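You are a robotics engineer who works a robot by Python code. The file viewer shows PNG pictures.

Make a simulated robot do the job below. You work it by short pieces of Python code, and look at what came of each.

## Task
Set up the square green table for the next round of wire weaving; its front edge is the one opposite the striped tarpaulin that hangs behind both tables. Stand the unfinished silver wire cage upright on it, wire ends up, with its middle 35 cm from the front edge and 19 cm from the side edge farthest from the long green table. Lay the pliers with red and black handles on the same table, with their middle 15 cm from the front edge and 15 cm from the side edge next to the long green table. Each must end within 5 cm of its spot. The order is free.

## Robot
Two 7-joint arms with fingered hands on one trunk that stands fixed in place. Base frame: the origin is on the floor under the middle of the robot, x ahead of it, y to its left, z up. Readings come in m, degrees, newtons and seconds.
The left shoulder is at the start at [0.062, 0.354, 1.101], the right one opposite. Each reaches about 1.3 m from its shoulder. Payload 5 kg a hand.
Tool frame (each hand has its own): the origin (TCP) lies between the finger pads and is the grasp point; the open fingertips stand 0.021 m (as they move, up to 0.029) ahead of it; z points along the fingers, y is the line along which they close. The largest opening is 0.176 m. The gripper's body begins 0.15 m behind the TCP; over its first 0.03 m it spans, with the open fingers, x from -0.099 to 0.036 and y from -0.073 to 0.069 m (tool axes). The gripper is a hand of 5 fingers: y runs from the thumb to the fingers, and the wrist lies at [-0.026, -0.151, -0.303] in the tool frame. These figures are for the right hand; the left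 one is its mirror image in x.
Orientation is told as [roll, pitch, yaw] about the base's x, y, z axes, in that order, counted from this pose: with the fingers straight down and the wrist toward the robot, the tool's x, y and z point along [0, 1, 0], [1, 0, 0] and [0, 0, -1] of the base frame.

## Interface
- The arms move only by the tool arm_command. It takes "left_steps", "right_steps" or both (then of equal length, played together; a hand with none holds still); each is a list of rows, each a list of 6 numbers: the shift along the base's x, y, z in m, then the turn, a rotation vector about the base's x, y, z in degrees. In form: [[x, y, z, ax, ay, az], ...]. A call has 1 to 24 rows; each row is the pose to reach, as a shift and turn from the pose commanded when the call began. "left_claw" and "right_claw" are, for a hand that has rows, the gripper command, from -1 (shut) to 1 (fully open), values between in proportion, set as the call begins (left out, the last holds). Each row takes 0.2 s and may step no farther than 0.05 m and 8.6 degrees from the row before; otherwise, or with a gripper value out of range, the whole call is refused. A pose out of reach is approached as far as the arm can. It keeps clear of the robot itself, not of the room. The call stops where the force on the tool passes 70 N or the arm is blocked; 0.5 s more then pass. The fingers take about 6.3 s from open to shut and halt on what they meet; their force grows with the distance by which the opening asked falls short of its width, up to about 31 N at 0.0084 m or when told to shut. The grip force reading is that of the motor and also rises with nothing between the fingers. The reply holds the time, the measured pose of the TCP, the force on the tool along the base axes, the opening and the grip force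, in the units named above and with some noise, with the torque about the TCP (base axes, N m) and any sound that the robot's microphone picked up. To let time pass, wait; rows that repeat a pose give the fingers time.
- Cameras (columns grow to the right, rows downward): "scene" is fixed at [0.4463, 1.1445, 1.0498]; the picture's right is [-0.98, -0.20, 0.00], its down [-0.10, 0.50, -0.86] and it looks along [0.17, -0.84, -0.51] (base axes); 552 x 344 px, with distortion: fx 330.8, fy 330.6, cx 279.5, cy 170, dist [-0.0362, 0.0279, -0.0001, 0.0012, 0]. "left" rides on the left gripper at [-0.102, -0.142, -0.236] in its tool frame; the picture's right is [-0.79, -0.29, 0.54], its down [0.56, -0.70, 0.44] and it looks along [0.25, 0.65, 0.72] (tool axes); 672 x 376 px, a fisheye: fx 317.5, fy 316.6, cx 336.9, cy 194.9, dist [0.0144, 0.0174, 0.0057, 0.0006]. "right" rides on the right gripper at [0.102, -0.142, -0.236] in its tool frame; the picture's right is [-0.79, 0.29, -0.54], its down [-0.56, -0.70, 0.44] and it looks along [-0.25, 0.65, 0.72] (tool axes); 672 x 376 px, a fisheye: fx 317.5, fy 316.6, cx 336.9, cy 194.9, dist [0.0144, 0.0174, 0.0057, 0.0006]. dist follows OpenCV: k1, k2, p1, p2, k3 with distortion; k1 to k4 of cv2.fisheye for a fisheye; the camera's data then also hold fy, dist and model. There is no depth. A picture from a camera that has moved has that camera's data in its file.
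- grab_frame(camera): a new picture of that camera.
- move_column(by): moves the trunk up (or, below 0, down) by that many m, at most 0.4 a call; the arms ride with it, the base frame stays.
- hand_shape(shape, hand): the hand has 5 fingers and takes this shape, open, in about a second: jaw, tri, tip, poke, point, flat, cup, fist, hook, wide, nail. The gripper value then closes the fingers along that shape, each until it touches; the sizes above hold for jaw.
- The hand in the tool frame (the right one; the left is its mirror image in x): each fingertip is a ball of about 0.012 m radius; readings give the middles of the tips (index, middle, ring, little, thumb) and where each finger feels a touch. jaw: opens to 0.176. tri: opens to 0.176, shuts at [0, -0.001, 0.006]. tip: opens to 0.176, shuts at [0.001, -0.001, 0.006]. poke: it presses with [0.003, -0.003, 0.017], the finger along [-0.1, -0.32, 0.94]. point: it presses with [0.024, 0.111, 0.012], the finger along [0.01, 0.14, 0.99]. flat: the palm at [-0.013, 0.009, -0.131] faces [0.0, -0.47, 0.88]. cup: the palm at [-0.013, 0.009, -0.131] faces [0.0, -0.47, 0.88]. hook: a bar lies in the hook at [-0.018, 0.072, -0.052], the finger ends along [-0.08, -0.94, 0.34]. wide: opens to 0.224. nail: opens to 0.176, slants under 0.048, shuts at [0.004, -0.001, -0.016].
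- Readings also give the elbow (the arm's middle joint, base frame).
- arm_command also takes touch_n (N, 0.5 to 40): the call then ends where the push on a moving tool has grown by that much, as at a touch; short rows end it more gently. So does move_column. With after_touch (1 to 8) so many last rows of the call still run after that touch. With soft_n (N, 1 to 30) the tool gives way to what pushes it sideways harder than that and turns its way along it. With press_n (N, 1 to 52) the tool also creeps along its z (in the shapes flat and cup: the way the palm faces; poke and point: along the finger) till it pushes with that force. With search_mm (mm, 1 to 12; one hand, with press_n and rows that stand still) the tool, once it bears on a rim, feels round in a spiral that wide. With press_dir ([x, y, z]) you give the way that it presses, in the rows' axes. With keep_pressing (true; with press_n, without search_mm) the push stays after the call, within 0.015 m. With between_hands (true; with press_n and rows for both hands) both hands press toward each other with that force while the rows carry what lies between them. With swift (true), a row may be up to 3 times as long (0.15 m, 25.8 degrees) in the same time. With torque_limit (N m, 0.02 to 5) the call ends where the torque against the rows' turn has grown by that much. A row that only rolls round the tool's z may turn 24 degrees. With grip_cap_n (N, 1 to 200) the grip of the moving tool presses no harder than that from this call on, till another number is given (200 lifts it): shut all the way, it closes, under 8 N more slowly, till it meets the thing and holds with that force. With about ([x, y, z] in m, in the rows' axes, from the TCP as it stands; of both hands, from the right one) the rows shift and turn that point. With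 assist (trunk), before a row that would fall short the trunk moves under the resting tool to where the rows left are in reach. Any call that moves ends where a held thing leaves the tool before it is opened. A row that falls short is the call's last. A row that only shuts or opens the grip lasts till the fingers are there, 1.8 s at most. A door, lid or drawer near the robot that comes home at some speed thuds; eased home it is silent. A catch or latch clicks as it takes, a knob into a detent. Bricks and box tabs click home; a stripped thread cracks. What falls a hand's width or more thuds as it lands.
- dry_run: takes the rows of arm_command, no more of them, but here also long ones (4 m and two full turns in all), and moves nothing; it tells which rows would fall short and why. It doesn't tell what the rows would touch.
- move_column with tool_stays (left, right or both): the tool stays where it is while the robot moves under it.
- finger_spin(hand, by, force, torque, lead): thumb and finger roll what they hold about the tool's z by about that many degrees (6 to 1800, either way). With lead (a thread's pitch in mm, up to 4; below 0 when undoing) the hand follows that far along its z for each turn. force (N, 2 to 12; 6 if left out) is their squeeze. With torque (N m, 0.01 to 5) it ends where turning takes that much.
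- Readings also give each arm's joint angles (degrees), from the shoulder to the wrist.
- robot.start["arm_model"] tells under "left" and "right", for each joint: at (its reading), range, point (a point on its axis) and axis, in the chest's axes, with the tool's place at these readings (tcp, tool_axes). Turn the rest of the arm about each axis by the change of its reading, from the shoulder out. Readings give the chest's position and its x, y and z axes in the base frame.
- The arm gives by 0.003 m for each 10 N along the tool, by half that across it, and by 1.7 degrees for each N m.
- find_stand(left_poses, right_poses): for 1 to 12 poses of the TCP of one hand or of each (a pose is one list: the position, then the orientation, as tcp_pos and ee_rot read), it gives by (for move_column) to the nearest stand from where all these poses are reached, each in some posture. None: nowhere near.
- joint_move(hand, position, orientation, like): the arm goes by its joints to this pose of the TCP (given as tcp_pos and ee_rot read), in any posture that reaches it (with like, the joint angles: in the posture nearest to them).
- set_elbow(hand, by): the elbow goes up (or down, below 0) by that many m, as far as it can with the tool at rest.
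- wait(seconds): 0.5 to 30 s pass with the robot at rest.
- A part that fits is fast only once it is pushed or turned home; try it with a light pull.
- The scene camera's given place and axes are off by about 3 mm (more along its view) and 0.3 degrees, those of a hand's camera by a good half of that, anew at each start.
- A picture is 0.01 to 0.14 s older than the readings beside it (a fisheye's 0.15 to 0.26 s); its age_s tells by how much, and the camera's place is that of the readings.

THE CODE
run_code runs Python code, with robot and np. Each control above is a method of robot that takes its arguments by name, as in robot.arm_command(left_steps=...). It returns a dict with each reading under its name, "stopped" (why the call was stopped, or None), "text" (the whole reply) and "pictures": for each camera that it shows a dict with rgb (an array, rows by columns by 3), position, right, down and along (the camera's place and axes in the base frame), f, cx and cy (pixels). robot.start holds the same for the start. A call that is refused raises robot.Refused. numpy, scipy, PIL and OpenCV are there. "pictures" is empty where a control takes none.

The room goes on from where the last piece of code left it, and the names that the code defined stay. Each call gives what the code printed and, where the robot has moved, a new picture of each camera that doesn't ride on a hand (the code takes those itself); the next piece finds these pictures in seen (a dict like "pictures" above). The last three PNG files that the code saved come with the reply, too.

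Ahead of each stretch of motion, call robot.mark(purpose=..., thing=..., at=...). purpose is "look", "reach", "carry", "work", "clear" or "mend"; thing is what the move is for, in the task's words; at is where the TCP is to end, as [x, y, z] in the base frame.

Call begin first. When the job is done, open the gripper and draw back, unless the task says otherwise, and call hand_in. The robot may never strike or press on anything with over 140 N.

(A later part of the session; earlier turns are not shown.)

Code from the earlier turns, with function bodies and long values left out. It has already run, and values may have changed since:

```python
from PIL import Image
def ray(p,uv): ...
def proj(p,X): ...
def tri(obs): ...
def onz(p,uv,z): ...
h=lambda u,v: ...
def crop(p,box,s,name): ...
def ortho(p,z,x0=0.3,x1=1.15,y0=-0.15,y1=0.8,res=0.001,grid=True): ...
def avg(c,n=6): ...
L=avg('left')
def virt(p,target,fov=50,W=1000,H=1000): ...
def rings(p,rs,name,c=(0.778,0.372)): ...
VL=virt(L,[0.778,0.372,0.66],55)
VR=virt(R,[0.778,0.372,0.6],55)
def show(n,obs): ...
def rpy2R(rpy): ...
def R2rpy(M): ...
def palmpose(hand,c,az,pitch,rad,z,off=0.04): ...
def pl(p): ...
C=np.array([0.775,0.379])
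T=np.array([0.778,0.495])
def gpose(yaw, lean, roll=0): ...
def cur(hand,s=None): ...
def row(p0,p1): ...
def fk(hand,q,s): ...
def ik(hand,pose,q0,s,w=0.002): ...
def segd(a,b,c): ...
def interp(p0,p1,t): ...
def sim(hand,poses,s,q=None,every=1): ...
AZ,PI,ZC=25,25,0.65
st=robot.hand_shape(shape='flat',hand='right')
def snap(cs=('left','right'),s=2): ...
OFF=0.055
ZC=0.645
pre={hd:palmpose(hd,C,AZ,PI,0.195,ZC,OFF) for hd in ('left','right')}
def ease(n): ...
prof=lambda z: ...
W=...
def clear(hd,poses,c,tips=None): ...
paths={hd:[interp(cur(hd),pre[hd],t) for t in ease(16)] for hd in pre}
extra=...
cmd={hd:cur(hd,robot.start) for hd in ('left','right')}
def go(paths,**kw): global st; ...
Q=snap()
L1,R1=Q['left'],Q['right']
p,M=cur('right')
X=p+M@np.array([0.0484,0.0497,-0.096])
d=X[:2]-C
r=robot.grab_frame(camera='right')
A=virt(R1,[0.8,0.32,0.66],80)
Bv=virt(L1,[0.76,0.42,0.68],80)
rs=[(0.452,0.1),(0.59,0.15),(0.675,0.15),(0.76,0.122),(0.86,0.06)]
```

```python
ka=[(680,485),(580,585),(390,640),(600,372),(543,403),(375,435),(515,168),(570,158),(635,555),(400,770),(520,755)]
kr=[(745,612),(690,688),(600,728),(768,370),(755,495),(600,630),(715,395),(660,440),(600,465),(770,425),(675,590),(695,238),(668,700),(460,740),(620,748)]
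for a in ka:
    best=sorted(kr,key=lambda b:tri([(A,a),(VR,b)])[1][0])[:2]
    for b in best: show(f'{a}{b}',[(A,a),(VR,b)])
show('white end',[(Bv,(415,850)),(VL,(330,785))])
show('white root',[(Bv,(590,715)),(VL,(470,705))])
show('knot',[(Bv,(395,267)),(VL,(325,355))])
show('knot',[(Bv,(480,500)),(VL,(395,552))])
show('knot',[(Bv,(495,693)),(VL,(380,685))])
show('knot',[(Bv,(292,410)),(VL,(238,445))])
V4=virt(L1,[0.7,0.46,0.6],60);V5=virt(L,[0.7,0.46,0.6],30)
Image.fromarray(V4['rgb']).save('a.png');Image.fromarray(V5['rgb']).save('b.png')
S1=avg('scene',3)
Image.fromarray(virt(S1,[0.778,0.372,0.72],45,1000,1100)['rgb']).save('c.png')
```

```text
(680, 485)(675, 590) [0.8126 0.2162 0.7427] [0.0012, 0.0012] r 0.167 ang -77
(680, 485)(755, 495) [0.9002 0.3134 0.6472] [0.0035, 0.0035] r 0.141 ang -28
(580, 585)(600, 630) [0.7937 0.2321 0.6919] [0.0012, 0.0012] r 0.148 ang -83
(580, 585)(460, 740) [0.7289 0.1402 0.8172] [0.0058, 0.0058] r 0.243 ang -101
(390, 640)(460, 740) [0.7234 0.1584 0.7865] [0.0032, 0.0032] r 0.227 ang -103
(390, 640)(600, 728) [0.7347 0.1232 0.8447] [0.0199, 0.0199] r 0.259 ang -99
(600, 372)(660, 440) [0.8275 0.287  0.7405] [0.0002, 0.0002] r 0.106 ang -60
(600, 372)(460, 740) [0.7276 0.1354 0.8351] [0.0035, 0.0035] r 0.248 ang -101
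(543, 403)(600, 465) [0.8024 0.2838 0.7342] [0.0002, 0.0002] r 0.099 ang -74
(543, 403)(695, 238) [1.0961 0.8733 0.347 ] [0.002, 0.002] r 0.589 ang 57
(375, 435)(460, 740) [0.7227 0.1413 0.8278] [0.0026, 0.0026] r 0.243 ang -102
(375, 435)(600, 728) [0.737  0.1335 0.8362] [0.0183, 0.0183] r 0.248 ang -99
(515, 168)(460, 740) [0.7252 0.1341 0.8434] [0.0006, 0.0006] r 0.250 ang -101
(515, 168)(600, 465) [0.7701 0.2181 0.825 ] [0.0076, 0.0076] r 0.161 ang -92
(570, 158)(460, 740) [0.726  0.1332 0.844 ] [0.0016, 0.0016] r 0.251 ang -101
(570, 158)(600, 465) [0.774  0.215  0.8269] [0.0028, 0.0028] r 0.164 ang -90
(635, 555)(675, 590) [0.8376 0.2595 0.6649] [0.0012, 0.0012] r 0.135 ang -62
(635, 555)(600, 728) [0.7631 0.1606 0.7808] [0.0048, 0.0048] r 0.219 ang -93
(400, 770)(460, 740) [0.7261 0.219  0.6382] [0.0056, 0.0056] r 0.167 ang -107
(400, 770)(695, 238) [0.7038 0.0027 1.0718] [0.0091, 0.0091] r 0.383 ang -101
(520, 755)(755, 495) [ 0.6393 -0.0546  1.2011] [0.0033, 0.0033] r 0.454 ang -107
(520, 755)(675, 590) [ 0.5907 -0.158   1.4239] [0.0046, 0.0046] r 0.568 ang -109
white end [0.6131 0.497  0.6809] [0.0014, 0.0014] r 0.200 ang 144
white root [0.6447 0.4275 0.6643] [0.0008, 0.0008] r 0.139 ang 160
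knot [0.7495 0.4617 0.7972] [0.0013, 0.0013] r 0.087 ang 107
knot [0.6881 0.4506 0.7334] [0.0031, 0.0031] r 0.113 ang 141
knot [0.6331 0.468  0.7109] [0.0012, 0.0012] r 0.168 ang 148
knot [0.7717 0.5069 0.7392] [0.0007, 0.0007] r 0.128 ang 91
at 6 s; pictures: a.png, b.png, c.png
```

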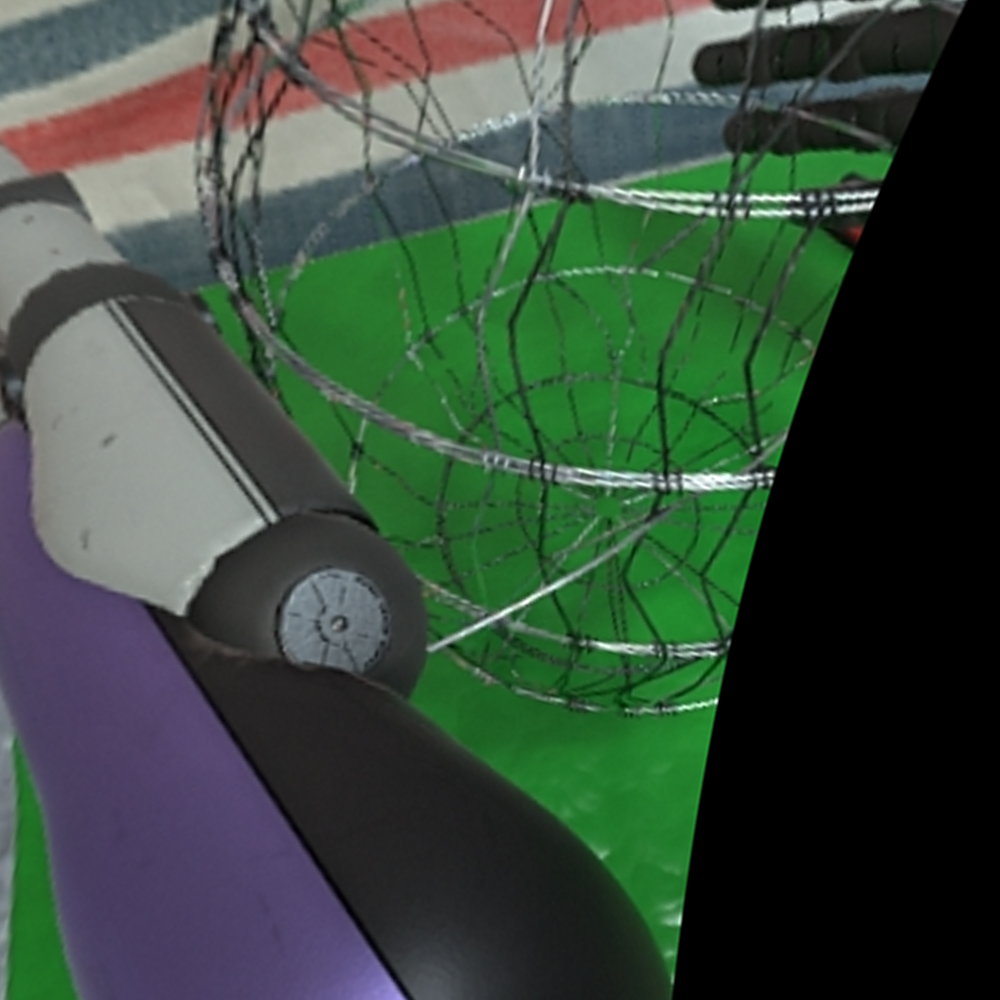

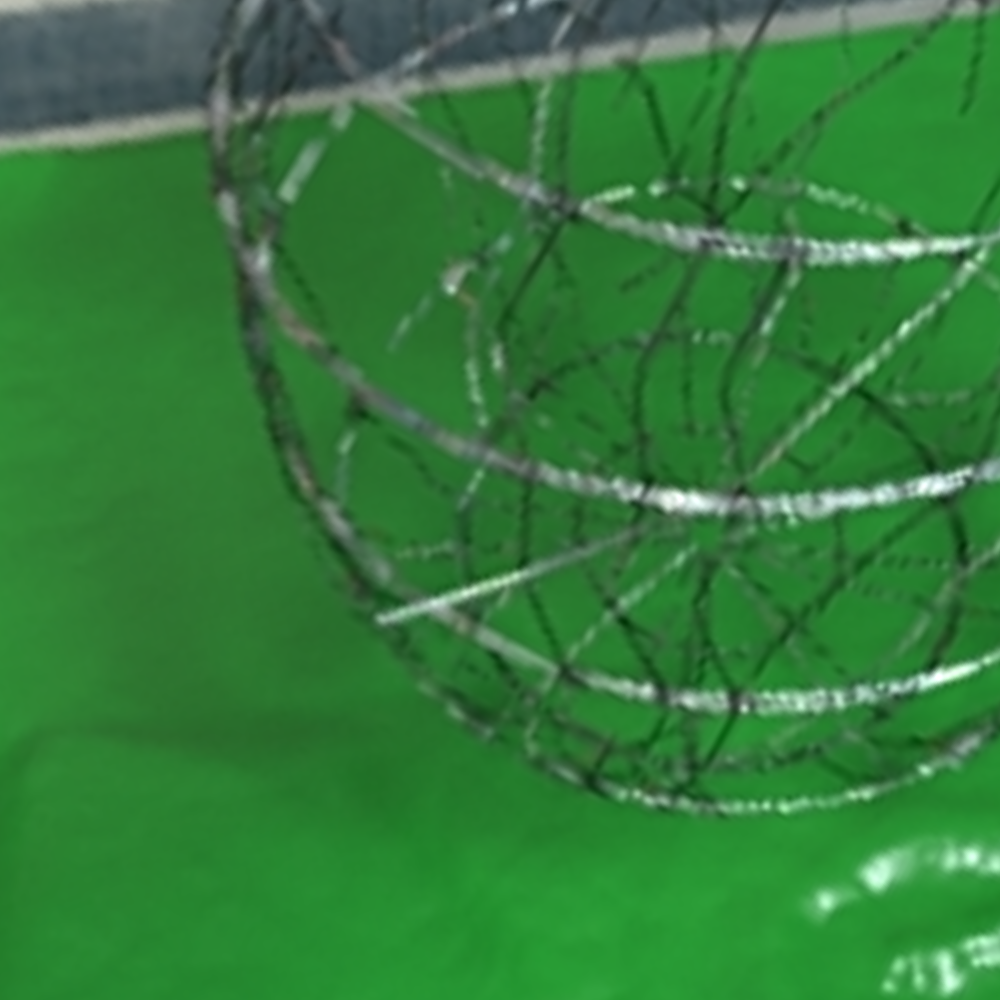

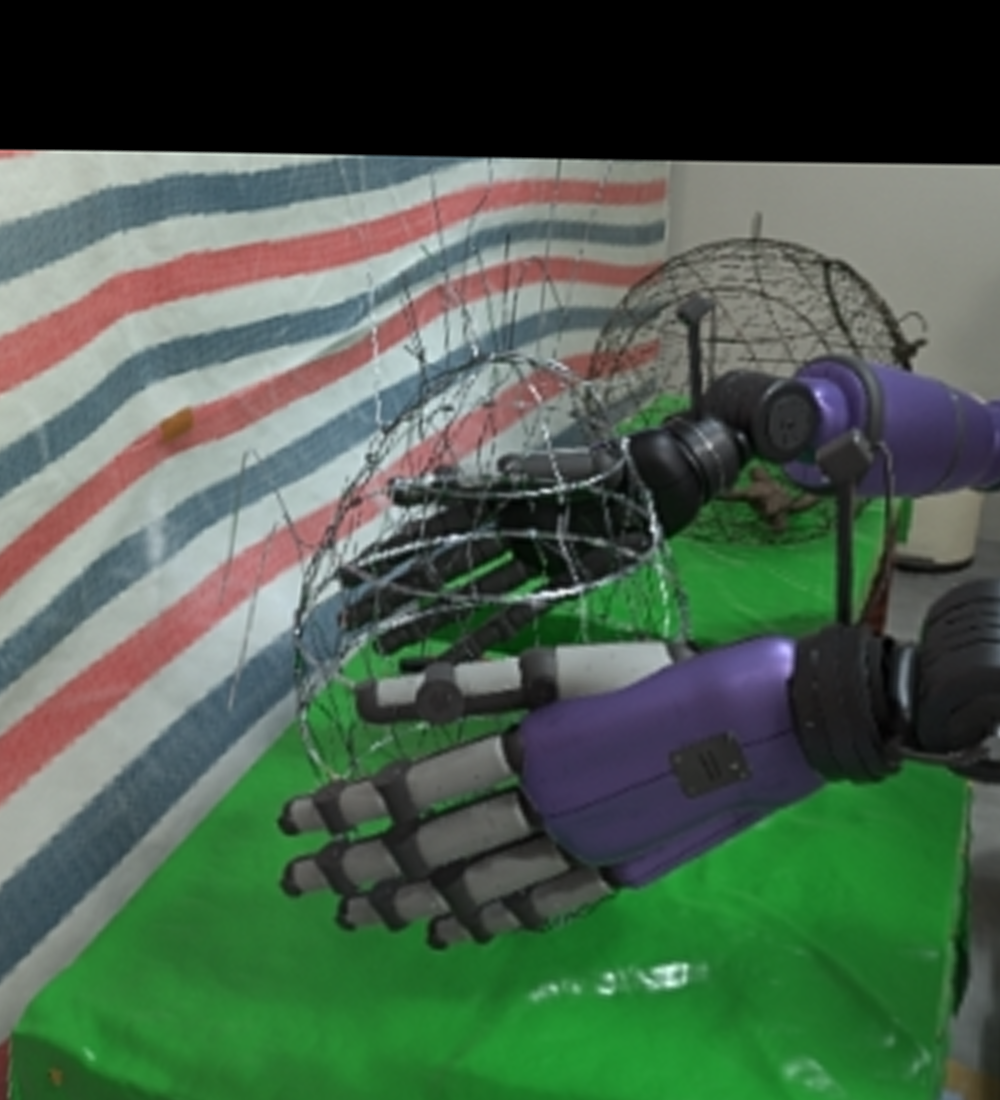

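```python
AZ=20;CM=np.array([0.772,0.387]);u=np.array([np.cos(np.radians(AZ)),np.sin(np.radians(AZ))]);nn=np.array([-u[1],u[0],0])
near={hd:palmpose(hd,CM-0.06*u,AZ,PI,0.176,ZC,OFF) for hd in pre}
paths={}
for hd in pre:
    out=nn*(1 if hd=='left' else -1);ps=[]
    d=near[hd][0]-cmd[hd][0];dn=d@out;dt=d-dn*out
    for t in np.linspace(0.1,1,10):
        a=min(1,t/0.75);a=3*a*a-2*a**3
        b=np.clip((t-0.5)/0.5,0,1);b=3*b*b-2*b**3
        bulge=(0.014 if hd=='right' else 0)*min(1,t/0.2)*(1-b)
        ps.append((cmd[hd][0]+dt*a+out*(dn*b+bulge),interp(cmd[hd],near[hd],a)[1]))
    paths[hd]=ps;print(hd,dn,dt)
robot.mark(purpose='reach',thing='unfinished silver wire cage',at=[float(v) for v in near['right'][0]])
go(paths)
Q=snap()
```

```text
left -0.010552403461007227 [-0.05028427 -0.01830198  0.        ]
right -0.026875217047611307 [-0.06260331 -0.02278574  0.        ]
t: 8.9
left_tcp_pos: [0.6992, 0.4209, 0.6576]
left_ee_rot: [-77.4, 22.1, 50.6]
left_contact_force: [0.9, 0.0, -0.5]
left_moment: [-0.03, -0.01, -0.03]
left_width: 0.0
left_grip_force: 0.0
left_shape: flat
left_fingertips: [[-0.0209, 0.1685, -0.0438], [0.0193, 0.1853, -0.0337], [0.0584, 0.1698, -0.0422], [0.0957, 0.1325, -0.0638], [-0.0714, 0.0992, -0.0832]]
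left_joint angles: [-10.1, 13.7, 14.4, 127.3, 32.3, -43.0, 87.1]
left_elbow: [-0.067, 0.4808, 0.6338]
right_tcp_pos: [0.7379, 0.3152, 0.6588]
right_ee_rot: [77.4, 22.1, -10.6]
right_contact_force: [-1.0, 0.5, 0.0]
right_moment: [-0.01, 0.02, -0.01]
right_width: 0.0
right_grip_force: 0.2
right_shape: flat
right_fingertips: [[0.0202, 0.168, -0.0427], [-0.019, 0.1863, -0.034], [-0.0571, 0.1713, -0.042], [-0.0944, 0.1285, -0.0585], [0.0702, 0.0991, -0.0824]]
right_joint angles: [32.4, -1.3, -50.4, 93.0, 7.4, -40.9, 110.9]
right_elbow: [0.2784, -0.3137, 0.6506]
left joints allow a turn about the tool's z of: [340.0, -110.0]
right joints allow a turn about the tool's z of: [70.0, -340.0]
trunk travel left (down, up): [-0.262, 0.539]
chest position: [0.0592, -0.0006, 1.1024]
chest axes: [[0.9837, -0.0001, -0.1801], [0.0001, 1.0, -0.0002], [0.1801, 0.0002, 0.9837]]
at 9 s; pictures: scene, left.png, right.png
```

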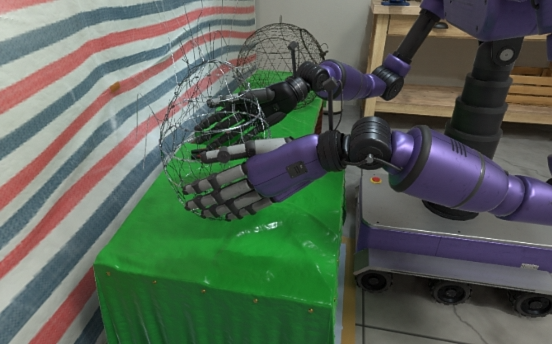

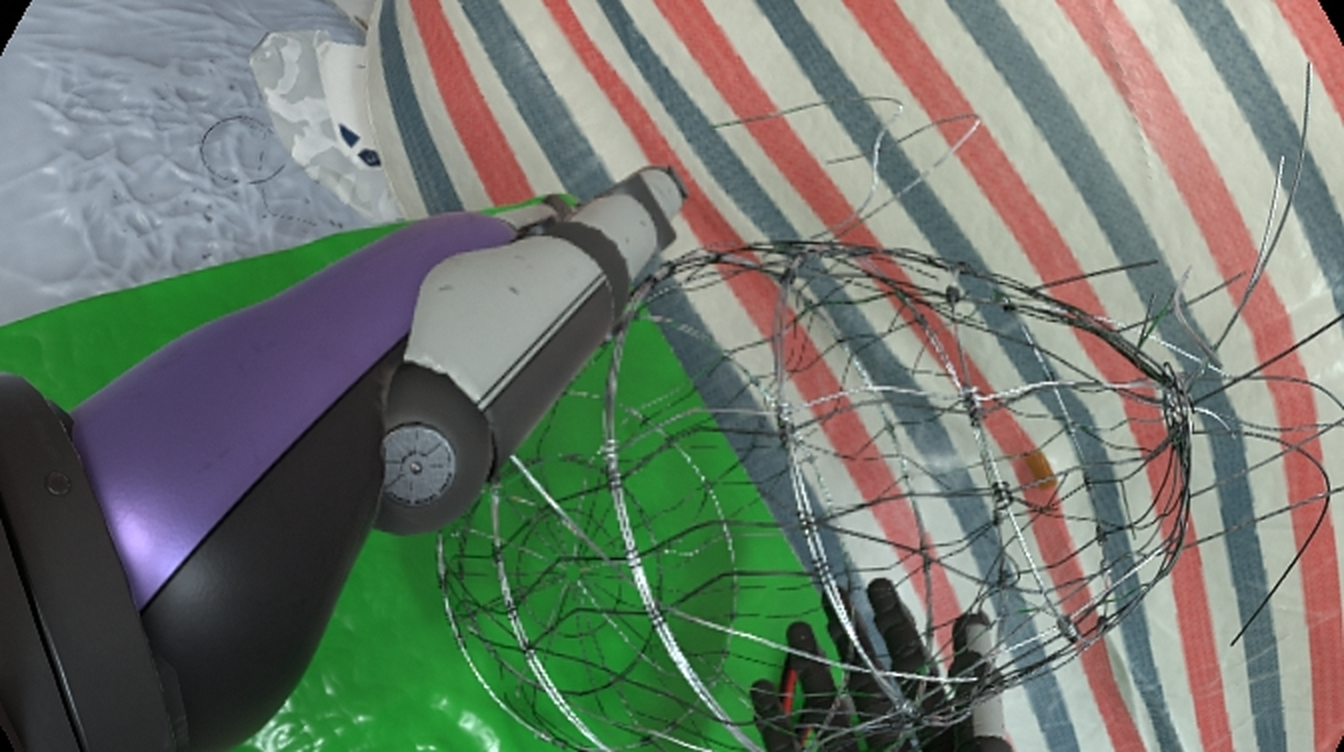

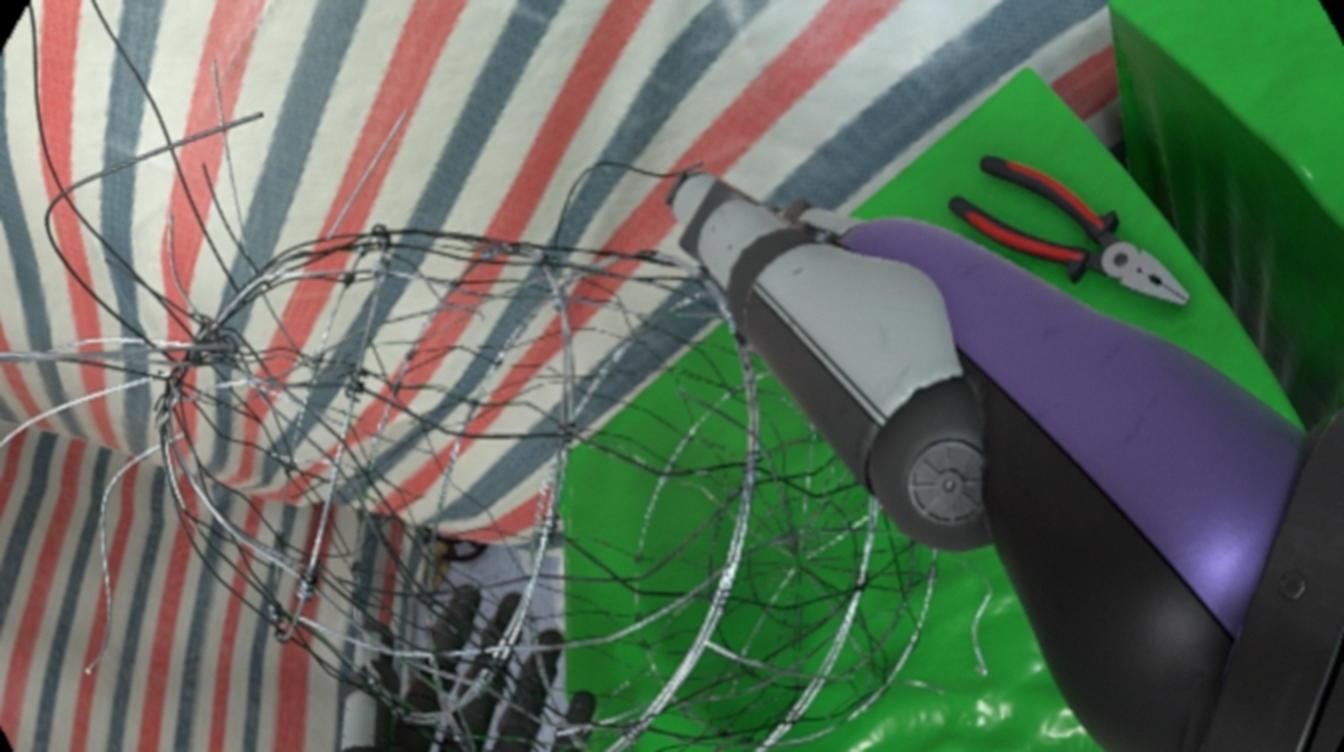

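```python
L2,R2=Q['left'],Q['right']
def about(): return [float(v) for v in np.r_[CM,0.645]-cur('right')[0]]
robot.mark(purpose='reach',thing='unfinished silver wire cage',at=[float(v) for v in cur('right')[0]+0.012*nn])
z6=[[0.]*6]*8
st=robot.arm_command(left_steps=z6,right_steps=z6,press_n=6,between_hands=True,about=about())
print(st['text'])
Q=snap()
```

```text
t: 11.0
left_tcp_pos: [0.7049, 0.4064, 0.6585]
left_ee_rot: [-77.5, 22.1, 50.5]
left_contact_force: [0.2, 0.6, -0.6]
left_mean force: [-0.25, 0.13, -0.11]
left_moment: [-0.03, 0.01, 0.01]
left_width: 0.0
left_grip_force: 0.0
left_shape: flat
left_fingertips: [[-0.0209, 0.1685, -0.0438], [0.0193, 0.1853, -0.0337], [0.0584, 0.1698, -0.0422], [0.0957, 0.1325, -0.0638], [-0.0714, 0.0992, -0.0832]]
left_joint angles: [-9.2, 12.2, 13.3, 127.5, 30.3, -43.7, 87.3]
left_elbow: [-0.0637, 0.4691, 0.6306]
right_tcp_pos: [0.7337, 0.3272, 0.6576]
right_ee_rot: [77.3, 22.1, -10.9]
right_contact_force: [0.0, -1.7, -0.7]
right_mean force: [0.23, -0.64, -0.03]
right_moment: [-0.02, -0.02, -0.06]
right_width: 0.0
right_grip_force: 0.0
right_shape: flat
right_fingertips: [[0.0202, 0.168, -0.0427], [-0.019, 0.1867, -0.0351], [-0.0575, 0.1714, -0.0428], [-0.0958, 0.1318, -0.0631], [0.0702, 0.0991, -0.0824]]
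right_touch: [-, [-0.0224, 0.1264, -0.0726], [-0.0555, 0.1326, -0.0636], -, -]
right_joint angles: [31.9, -3.0, -50.5, 92.1, 5.8, -41.2, 111.0]
right_elbow: [0.2715, -0.3008, 0.6488]
left joints allow a turn about the tool's z of: [340.0, -110.0]
right joints allow a turn about the tool's z of: [60.0, -150.0]
trunk travel left (down, up): [-0.262, 0.539]
chest position: [0.0591, -0.0007, 1.1024]
chest axes: [[0.9837, -0.0001, -0.1801], [0.0001, 1.0, -0.0001], [0.1801, 0.0, 0.9837]]
at 11 s; pictures: scene, left.png, right.png
```

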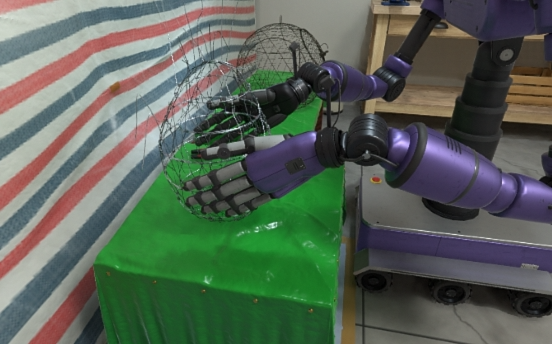

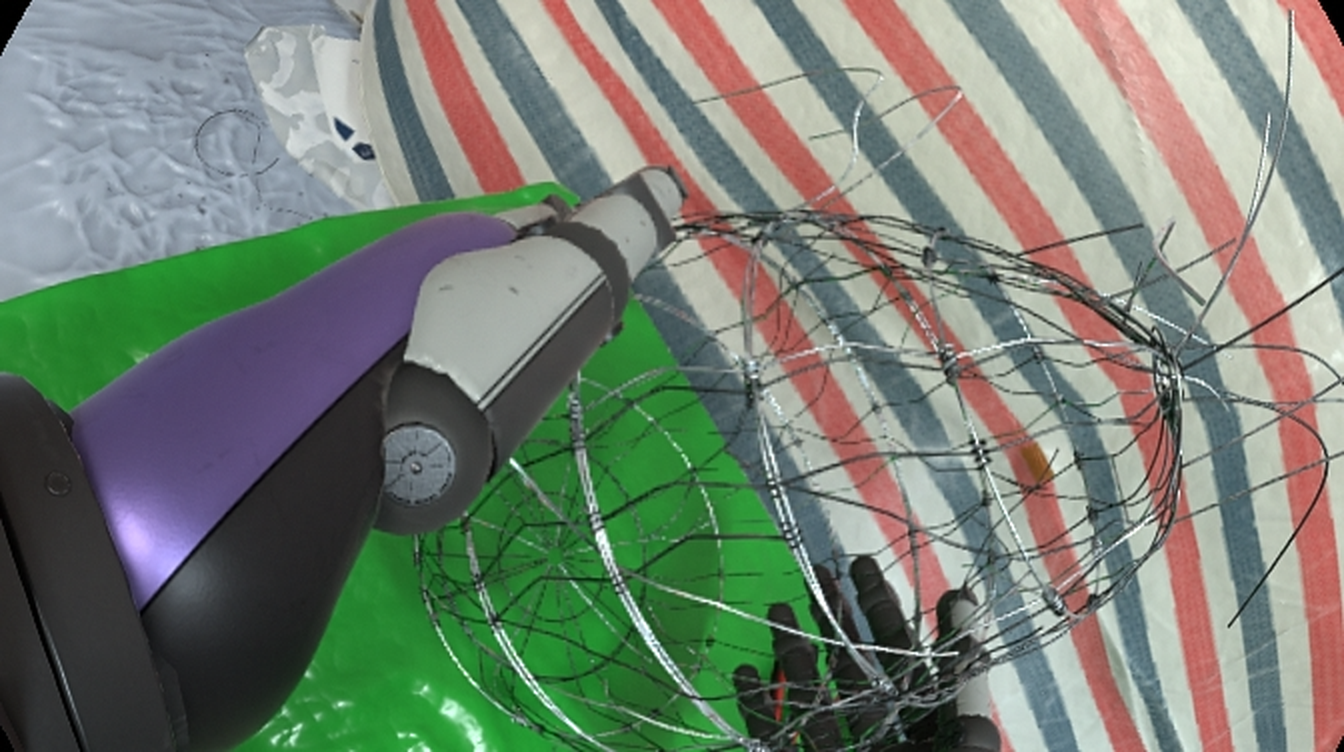

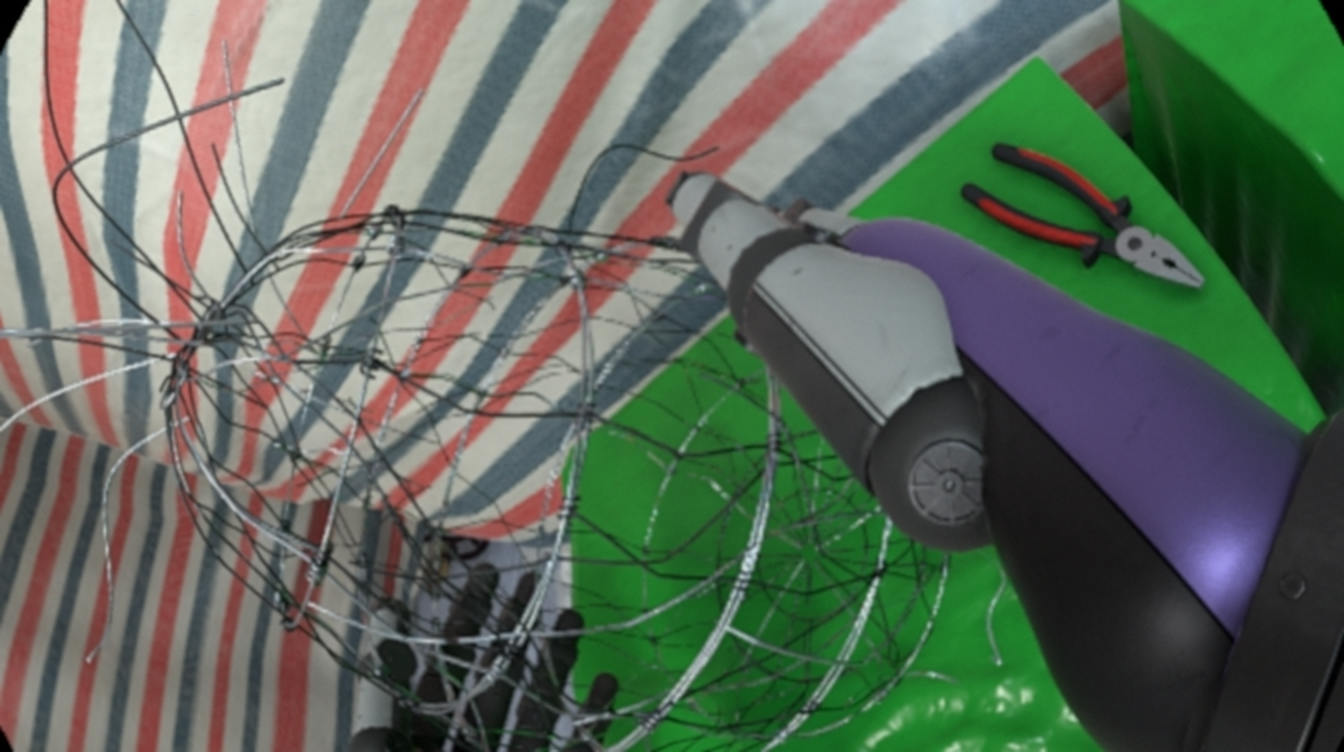

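```python
z6=[[0.]*6]*7
st=robot.arm_command(left_steps=z6,right_steps=z6,press_n=7,between_hands=True,about=about())
print(st['text'])
def touches():
    for hd in ('left','right'):
        t=st.get(hd+'_touch')
        if t is None: continue
        if isinstance(t,str): t=eval(t.replace('-,','None,').replace('-]','None]'))
        p,M=cur(hd)
        for i,x in enumerate(t):
            if isinstance(x,(list,tuple)): print(hd,i,(p+M@np.array(x)).round(3))
touches()
Q=snap()
```

```text
t: 13.1
left_tcp_pos: [0.7066, 0.4015, 0.6594]
left_ee_rot: [-77.7, 22.1, 51.2]
left_contact_force: [-1.8, 5.8, 0.4]
left_mean force: [-1.17, 3.55, 0.56]
left_moment: [-0.12, -0.12, 0.43]
left_width: 0.0
left_grip_force: 0.1
left_shape: flat
left_fingertips: [[-0.0209, 0.1685, -0.0438], [0.0193, 0.1853, -0.0337], [0.0584, 0.1698, -0.0422], [0.0957, 0.1325, -0.0638], [-0.0728, 0.0984, -0.0819]]
left_touch: [-, -, -, -, [-0.0688, 0.0919, -0.073]]
left_joint angles: [-8.9, 10.7, 12.9, 127.8, 28.6, -43.9, 87.6]
left_elbow: [-0.0585, 0.454, 0.625]
right_tcp_pos: [0.7318, 0.3348, 0.6569]
right_ee_rot: [76.8, 21.9, -11.6]
right_contact_force: [2.5, -4.4, -1.6]
right_mean force: [2.12, -4.0, -0.41]
right_moment: [-0.31, -0.07, -0.4]
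right_width: 0.0
right_grip_force: 0.1
right_shape: flat
right_fingertips: [[0.0202, 0.1688, -0.0431], [-0.0189, 0.1861, -0.0345], [-0.0577, 0.1706, -0.0414], [-0.0958, 0.1318, -0.0631], [0.0702, 0.0991, -0.0824]]
right_touch: [[0.0162, 0.1562, -0.0408], [-0.0189, 0.1676, -0.0383], [-0.0546, 0.1337, -0.0653], -, -]
right_joint angles: [31.3, -4.0, -50.3, 91.9, 4.0, -41.9, 111.2]
right_elbow: [0.2646, -0.2911, 0.6487]
left joints allow a turn about the tool's z of: [340.0, -110.0]
right joints allow a turn about the tool's z of: [50.0, -150.0]
trunk travel left (down, up): [-0.262, 0.539]
chest position: [0.0592, -0.0006, 1.1023]
chest axes: [[0.9836, -0.0001, -0.1801], [0.0001, 1.0, -0.0002], [0.1801, 0.0002, 0.9836]]
left 4 [0.735 0.528 0.702]
right 0 [0.876 0.268 0.622]
right 1 [0.872 0.264 0.585]
right 2 [0.824 0.238 0.572]
at 13 s; pictures: scene, left.png, right.png
```

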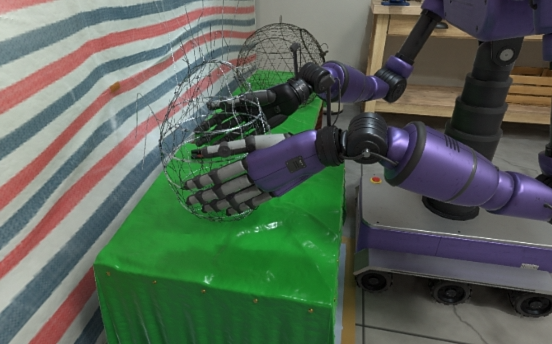

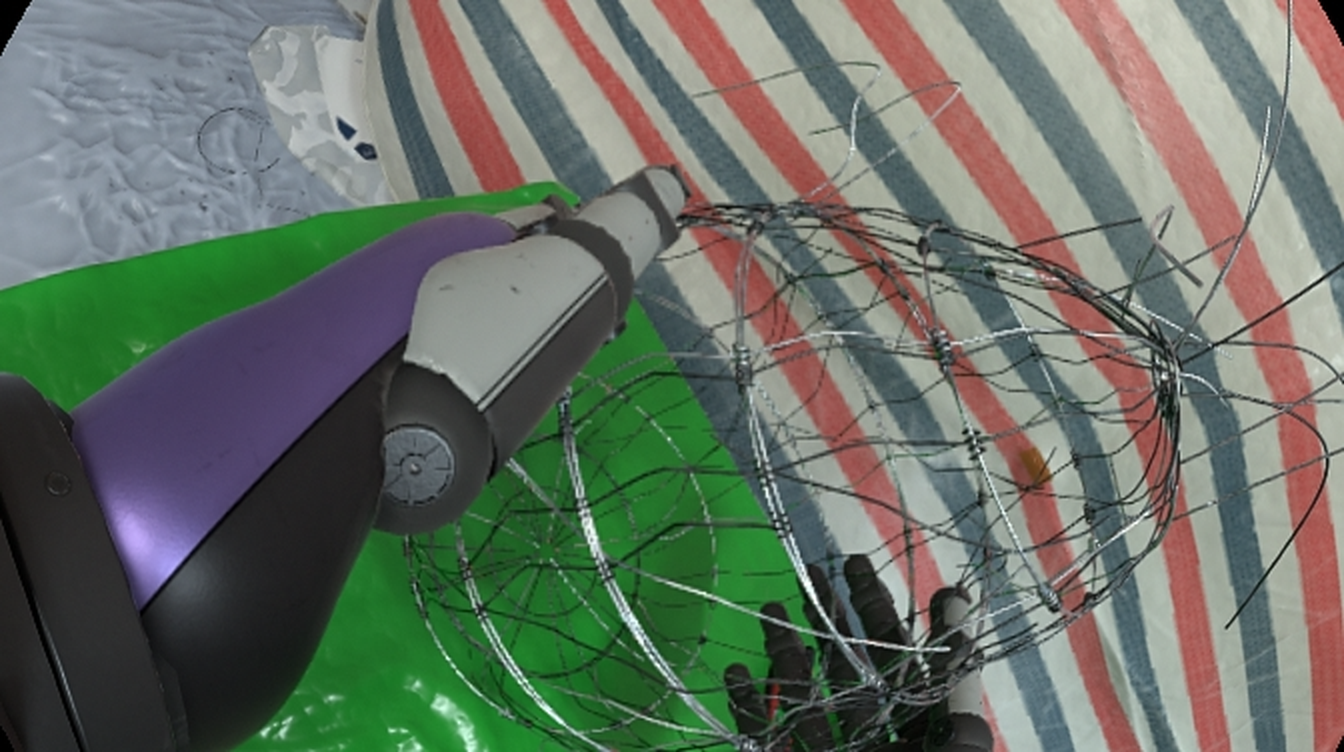

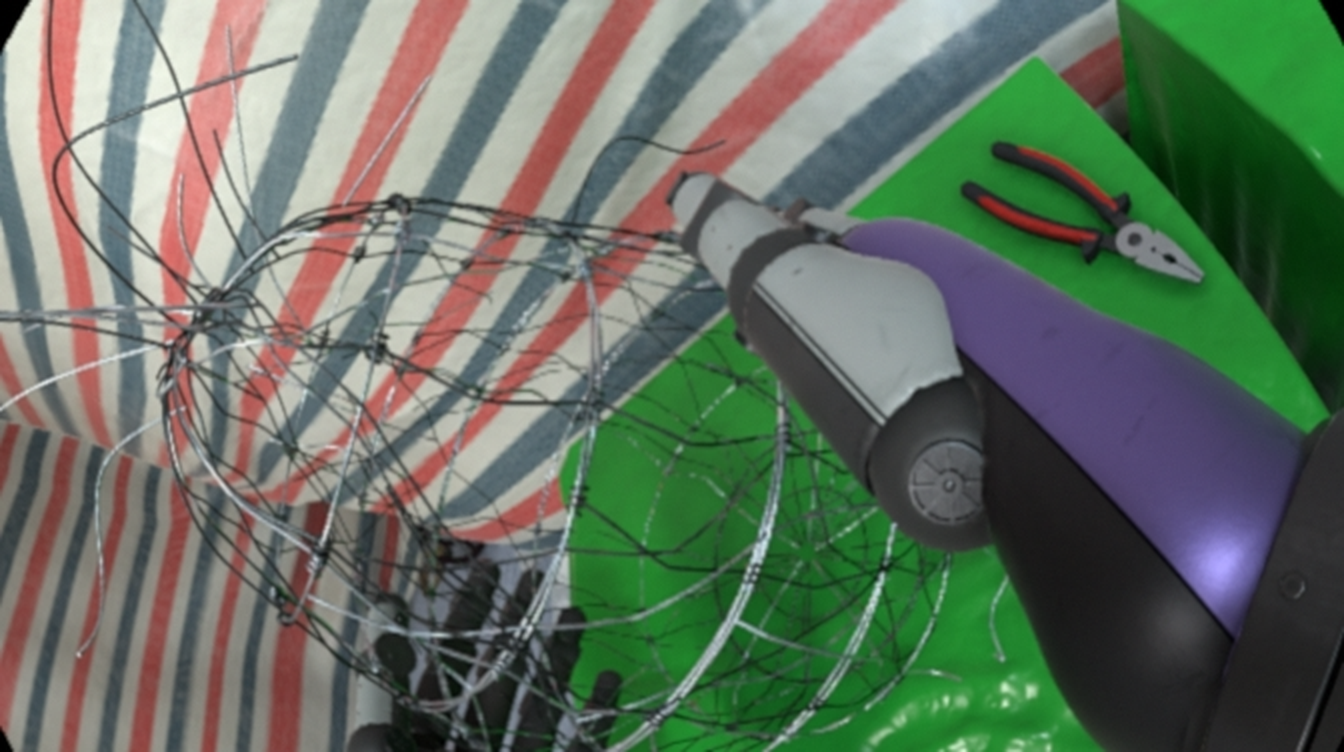

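```python
L3,R3=Q['left'],Q['right'];st3=st
robot.mark(purpose='carry',thing='unfinished silver wire cage',at=[float(v) for v in cur('right')[0]+[0.003,0.107,0]])
rows=[[0,0,z,0,0,0] for z in (0.0005,0.002,0.005,0.009,0.014,0.018,0.021,0.022)]
st=robot.arm_command(left_steps=rows,right_steps=rows,press_n=9,between_hands=True,about=about())
print(st['text']);touches()
Q=snap()
```

```text
t: 15.2
left_tcp_pos: [0.7066, 0.4013, 0.6803]
left_ee_rot: [-77.5, 22.0, 51.7]
left_contact_force: [-3.0, 6.5, -0.1]
left_moment: [-0.04, -0.13, 0.59]
left_width: 0.0
left_grip_force: 0.1
left_shape: flat
left_fingertips: [[-0.0209, 0.1685, -0.0438], [0.0193, 0.1853, -0.0337], [0.0569, 0.1706, -0.0415], [0.0957, 0.1325, -0.0638], [-0.0713, 0.099, -0.0821]]
left_touch: [-, -, [0.0563, 0.1567, -0.0424], -, [-0.0671, 0.0929, -0.0732]]
left_joint angles: [-7.9, 10.2, 13.4, 129.9, 27.2, -47.0, 88.8]
left_elbow: [-0.0502, 0.4516, 0.6213]
right_tcp_pos: [0.7331, 0.3346, 0.6761]
right_ee_rot: [76.9, 22.3, -12.1]
right_contact_force: [3.6, -8.3, -5.0]
right_moment: [-0.18, 0.32, -0.64]
right_width: 0.1682
right_grip_force: 0.1
right_shape: flat
right_fingertips: [[0.0205, 0.168, -0.0425], [-0.0196, 0.187, -0.0357], [-0.0567, 0.1704, -0.0435], [-0.0958, 0.1318, -0.0631], [0.0702, 0.0991, -0.0824]]
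right_touch: [-, [-0.0155, 0.1426, -0.0615], [-0.052, 0.1714, -0.0329], -, -]
right_joint angles: [31.3, -4.9, -49.6, 93.7, 3.6, -44.6, 111.5]
right_elbow: [0.2683, -0.2852, 0.6508]
left joints allow a turn about the tool's z of: [340.0, -110.0]
right joints allow a turn about the tool's z of: [50.0, -340.0]
trunk travel left (down, up): [-0.262, 0.539]
chest position: [0.0593, -0.0007, 1.1023]
chest axes: [[0.9836, -0.0001, -0.1803], [0.0001, 1.0, -0.0001], [0.1803, 0.0001, 0.9836]]
left 2 [0.744 0.535 0.579]
left 4 [0.734 0.528 0.721]
right 1 [0.848 0.245 0.621]
right 2 [0.863 0.262 0.571]
at 15 s; pictures: scene, left.png, right.png
```

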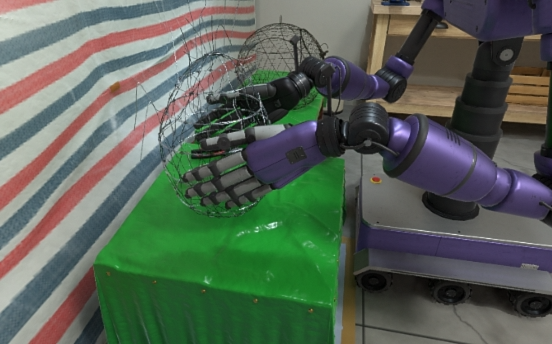

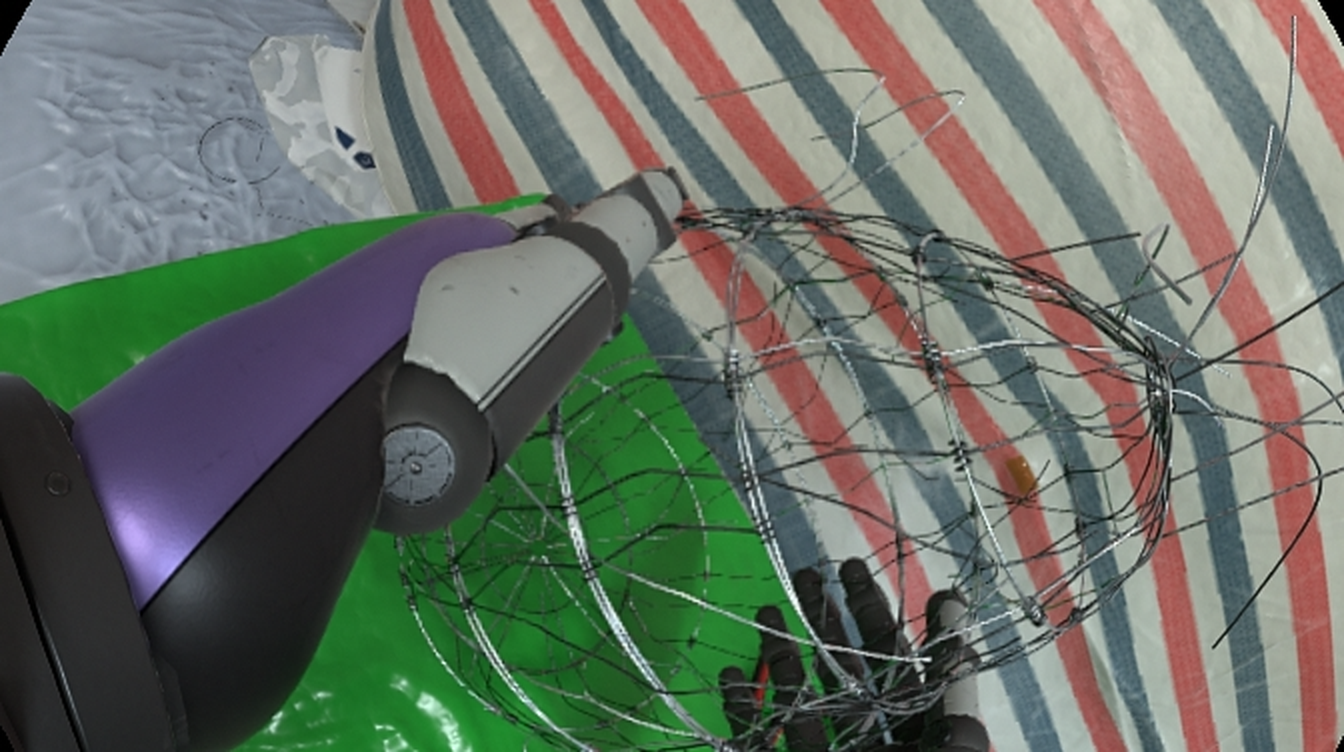

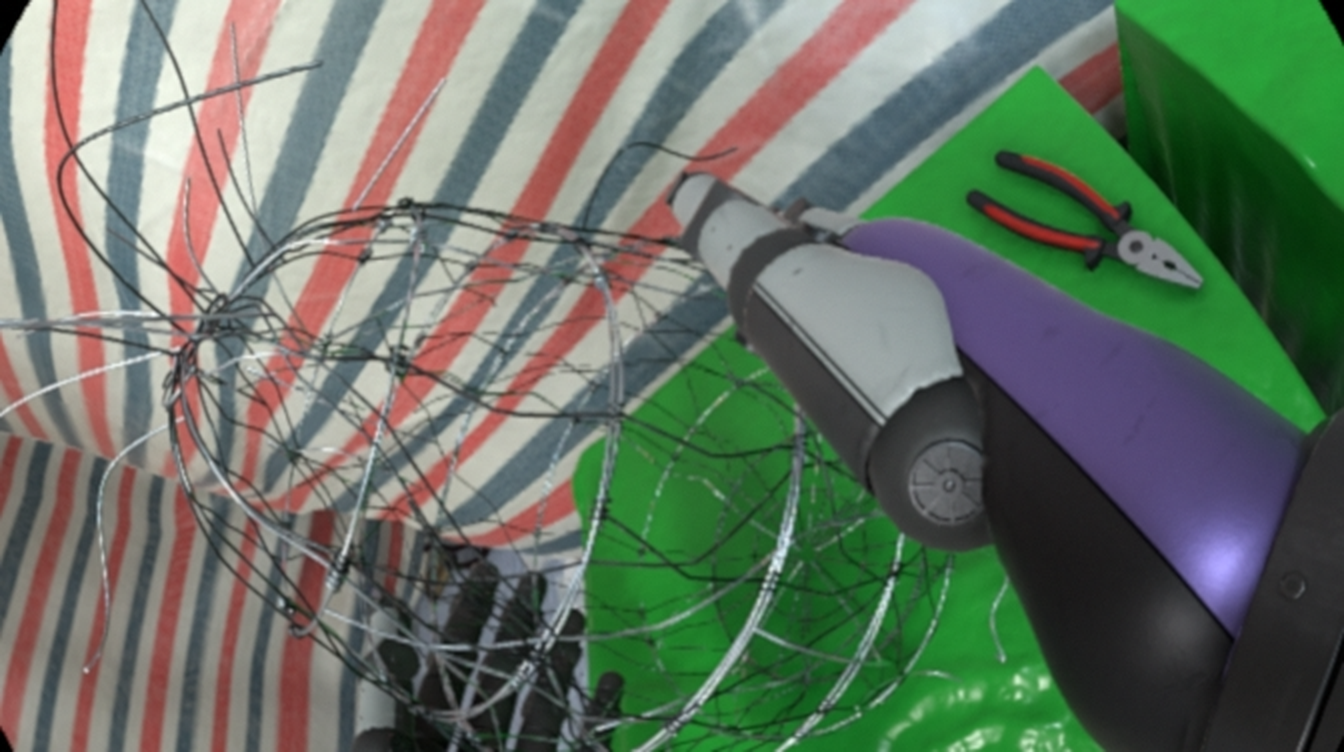

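```python
L4,R4=Q['left'],Q['right']
show('base before',[(L3,h(548,549)),(R3,h(807,553))])
show('base now',[(L4,h(537,552)),(R4,h(813,553))])
show('wire end orig',[(L2,h(1233,643)),(R2,h(262,116))])
show('wire end now',[(L4,h(1215,647)),(R4,h(321,64))])
D=np.array([0.003,0.105,0])
rows=[[float(D[0]*t),float(D[1]*t),float(0.005*np.sin(np.pi*t)),0,0,0] for t in ease(12)]
print(robot.dry_run(left_steps=rows+[[.003,.105,-.025,0,0,0]],right_steps=rows+[[.003,.105,-.025,0,0,0]])['text'])
```

```text
base before [0.7733 0.3848 0.4549] [0.004, 0.004] r 0.006 ang 106
base now [0.7712 0.3847 0.4663] [0.0026, 0.0026] r 0.007 ang 124
wire end orig [0.7759 0.2406 0.8714] [0.0002, 0.0002] r 0.138 ang -90
wire end now [0.7664 0.2378 0.881 ] [0.0008, 0.0008] r 0.141 ang -93
every row is in reach
left fingertips at the last pose, as now bent (base frame): [[0.788, 0.654, 0.62], [0.789, 0.655, 0.575], [0.76, 0.644, 0.548], [0.706, 0.625, 0.532], [0.74, 0.638, 0.699]]
right fingertips at the last pose, as now bent (base frame): [[0.889, 0.377, 0.619], [0.892, 0.376, 0.575], [0.861, 0.365, 0.548], [0.808, 0.347, 0.531], [0.842, 0.358, 0.698]]
at 15 s; pictures: scene
```

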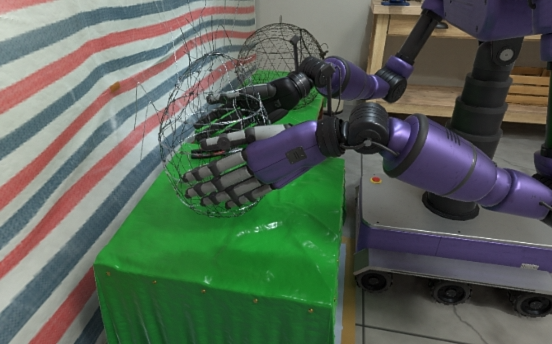

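```python
D=np.array([0.007,0.105,0])
rows=[[float(D[0]*t),float(D[1]*t),float(0.009*np.sin(np.pi*(i+1)/13)),0,0,0] for i,t in enumerate(ease(13))]
rows+=[[float(D[0]),float(D[1]),z,0,0,0] for z in (-0.004,-0.007,-0.010,-0.012,-0.014,-0.015)]
robot.mark(purpose='carry',thing='unfinished silver wire cage',at=[float(v) for v in cur('right')[0]+rows[-1][:3]])
st=robot.arm_command(left_steps=rows,right_steps=rows,press_n=9,between_hands=True,about=about())
print(st['text']);touches()
CM=CM+D[:2]
Q=snap()
```

```text
t: 19.5
left_tcp_pos: [0.7142, 0.5057, 0.6657]
left_ee_rot: [-77.0, 21.7, 51.6]
left_contact_force: [-2.8, 8.3, 1.0]
left_moment: [0.19, 0.03, 0.45]
left_width: 0.0
left_grip_force: 0.0
left_shape: flat
left_fingertips: [[-0.0209, 0.1685, -0.0438], [0.0193, 0.1853, -0.0337], [0.0572, 0.17, -0.042], [0.0957, 0.1325, -0.0638], [-0.0712, 0.0985, -0.083]]
left_touch: [-, -, [0.0557, 0.163, -0.0377], -, [-0.0674, 0.0912, -0.0746]]
left_joint angles: [-8.9, 19.9, 20.4, 122.5, 42.0, -42.5, 84.1]
left_elbow: [-0.0553, 0.5353, 0.6502]
right_tcp_pos: [0.7397, 0.4406, 0.664]
right_ee_rot: [76.8, 21.6, -11.7]
right_contact_force: [3.4, -7.2, -1.3]
right_moment: [-0.44, -0.08, -0.39]
right_width: 0.1682
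right_grip_force: 0.0
right_shape: flat
right_fingertips: [[0.0205, 0.168, -0.0425], [-0.0177, 0.1852, -0.0344], [-0.0564, 0.1718, -0.042], [-0.0958, 0.1318, -0.0631], [0.0702, 0.0991, -0.0824]]
right_touch: [-, [-0.0184, 0.169, -0.0354], [-0.0538, 0.134, -0.0643], -, -]
right_joint angles: [32.4, -16.4, -49.0, 78.9, -3.2, -38.9, 110.8]
right_elbow: [0.2676, -0.1876, 0.6751]
left joints allow a turn about the tool's z of: [360.0, -120.0]
right joints allow a turn about the tool's z of: [0.0, -60.0]
trunk travel left (down, up): [-0.262, 0.539]
chest position: [0.0592, -0.0006, 1.1024]
chest axes: [[0.9836, -0.0001, -0.1801], [0.0, 1.0, -0.0002], [0.1801, 0.0002, 0.9836]]
left 2 [0.759 0.642 0.563]
left 4 [0.741 0.632 0.709]
right 1 [0.882 0.372 0.593]
right 2 [0.833 0.345 0.58 ]
at 20 s; pictures: scene, left.png, right.png
```

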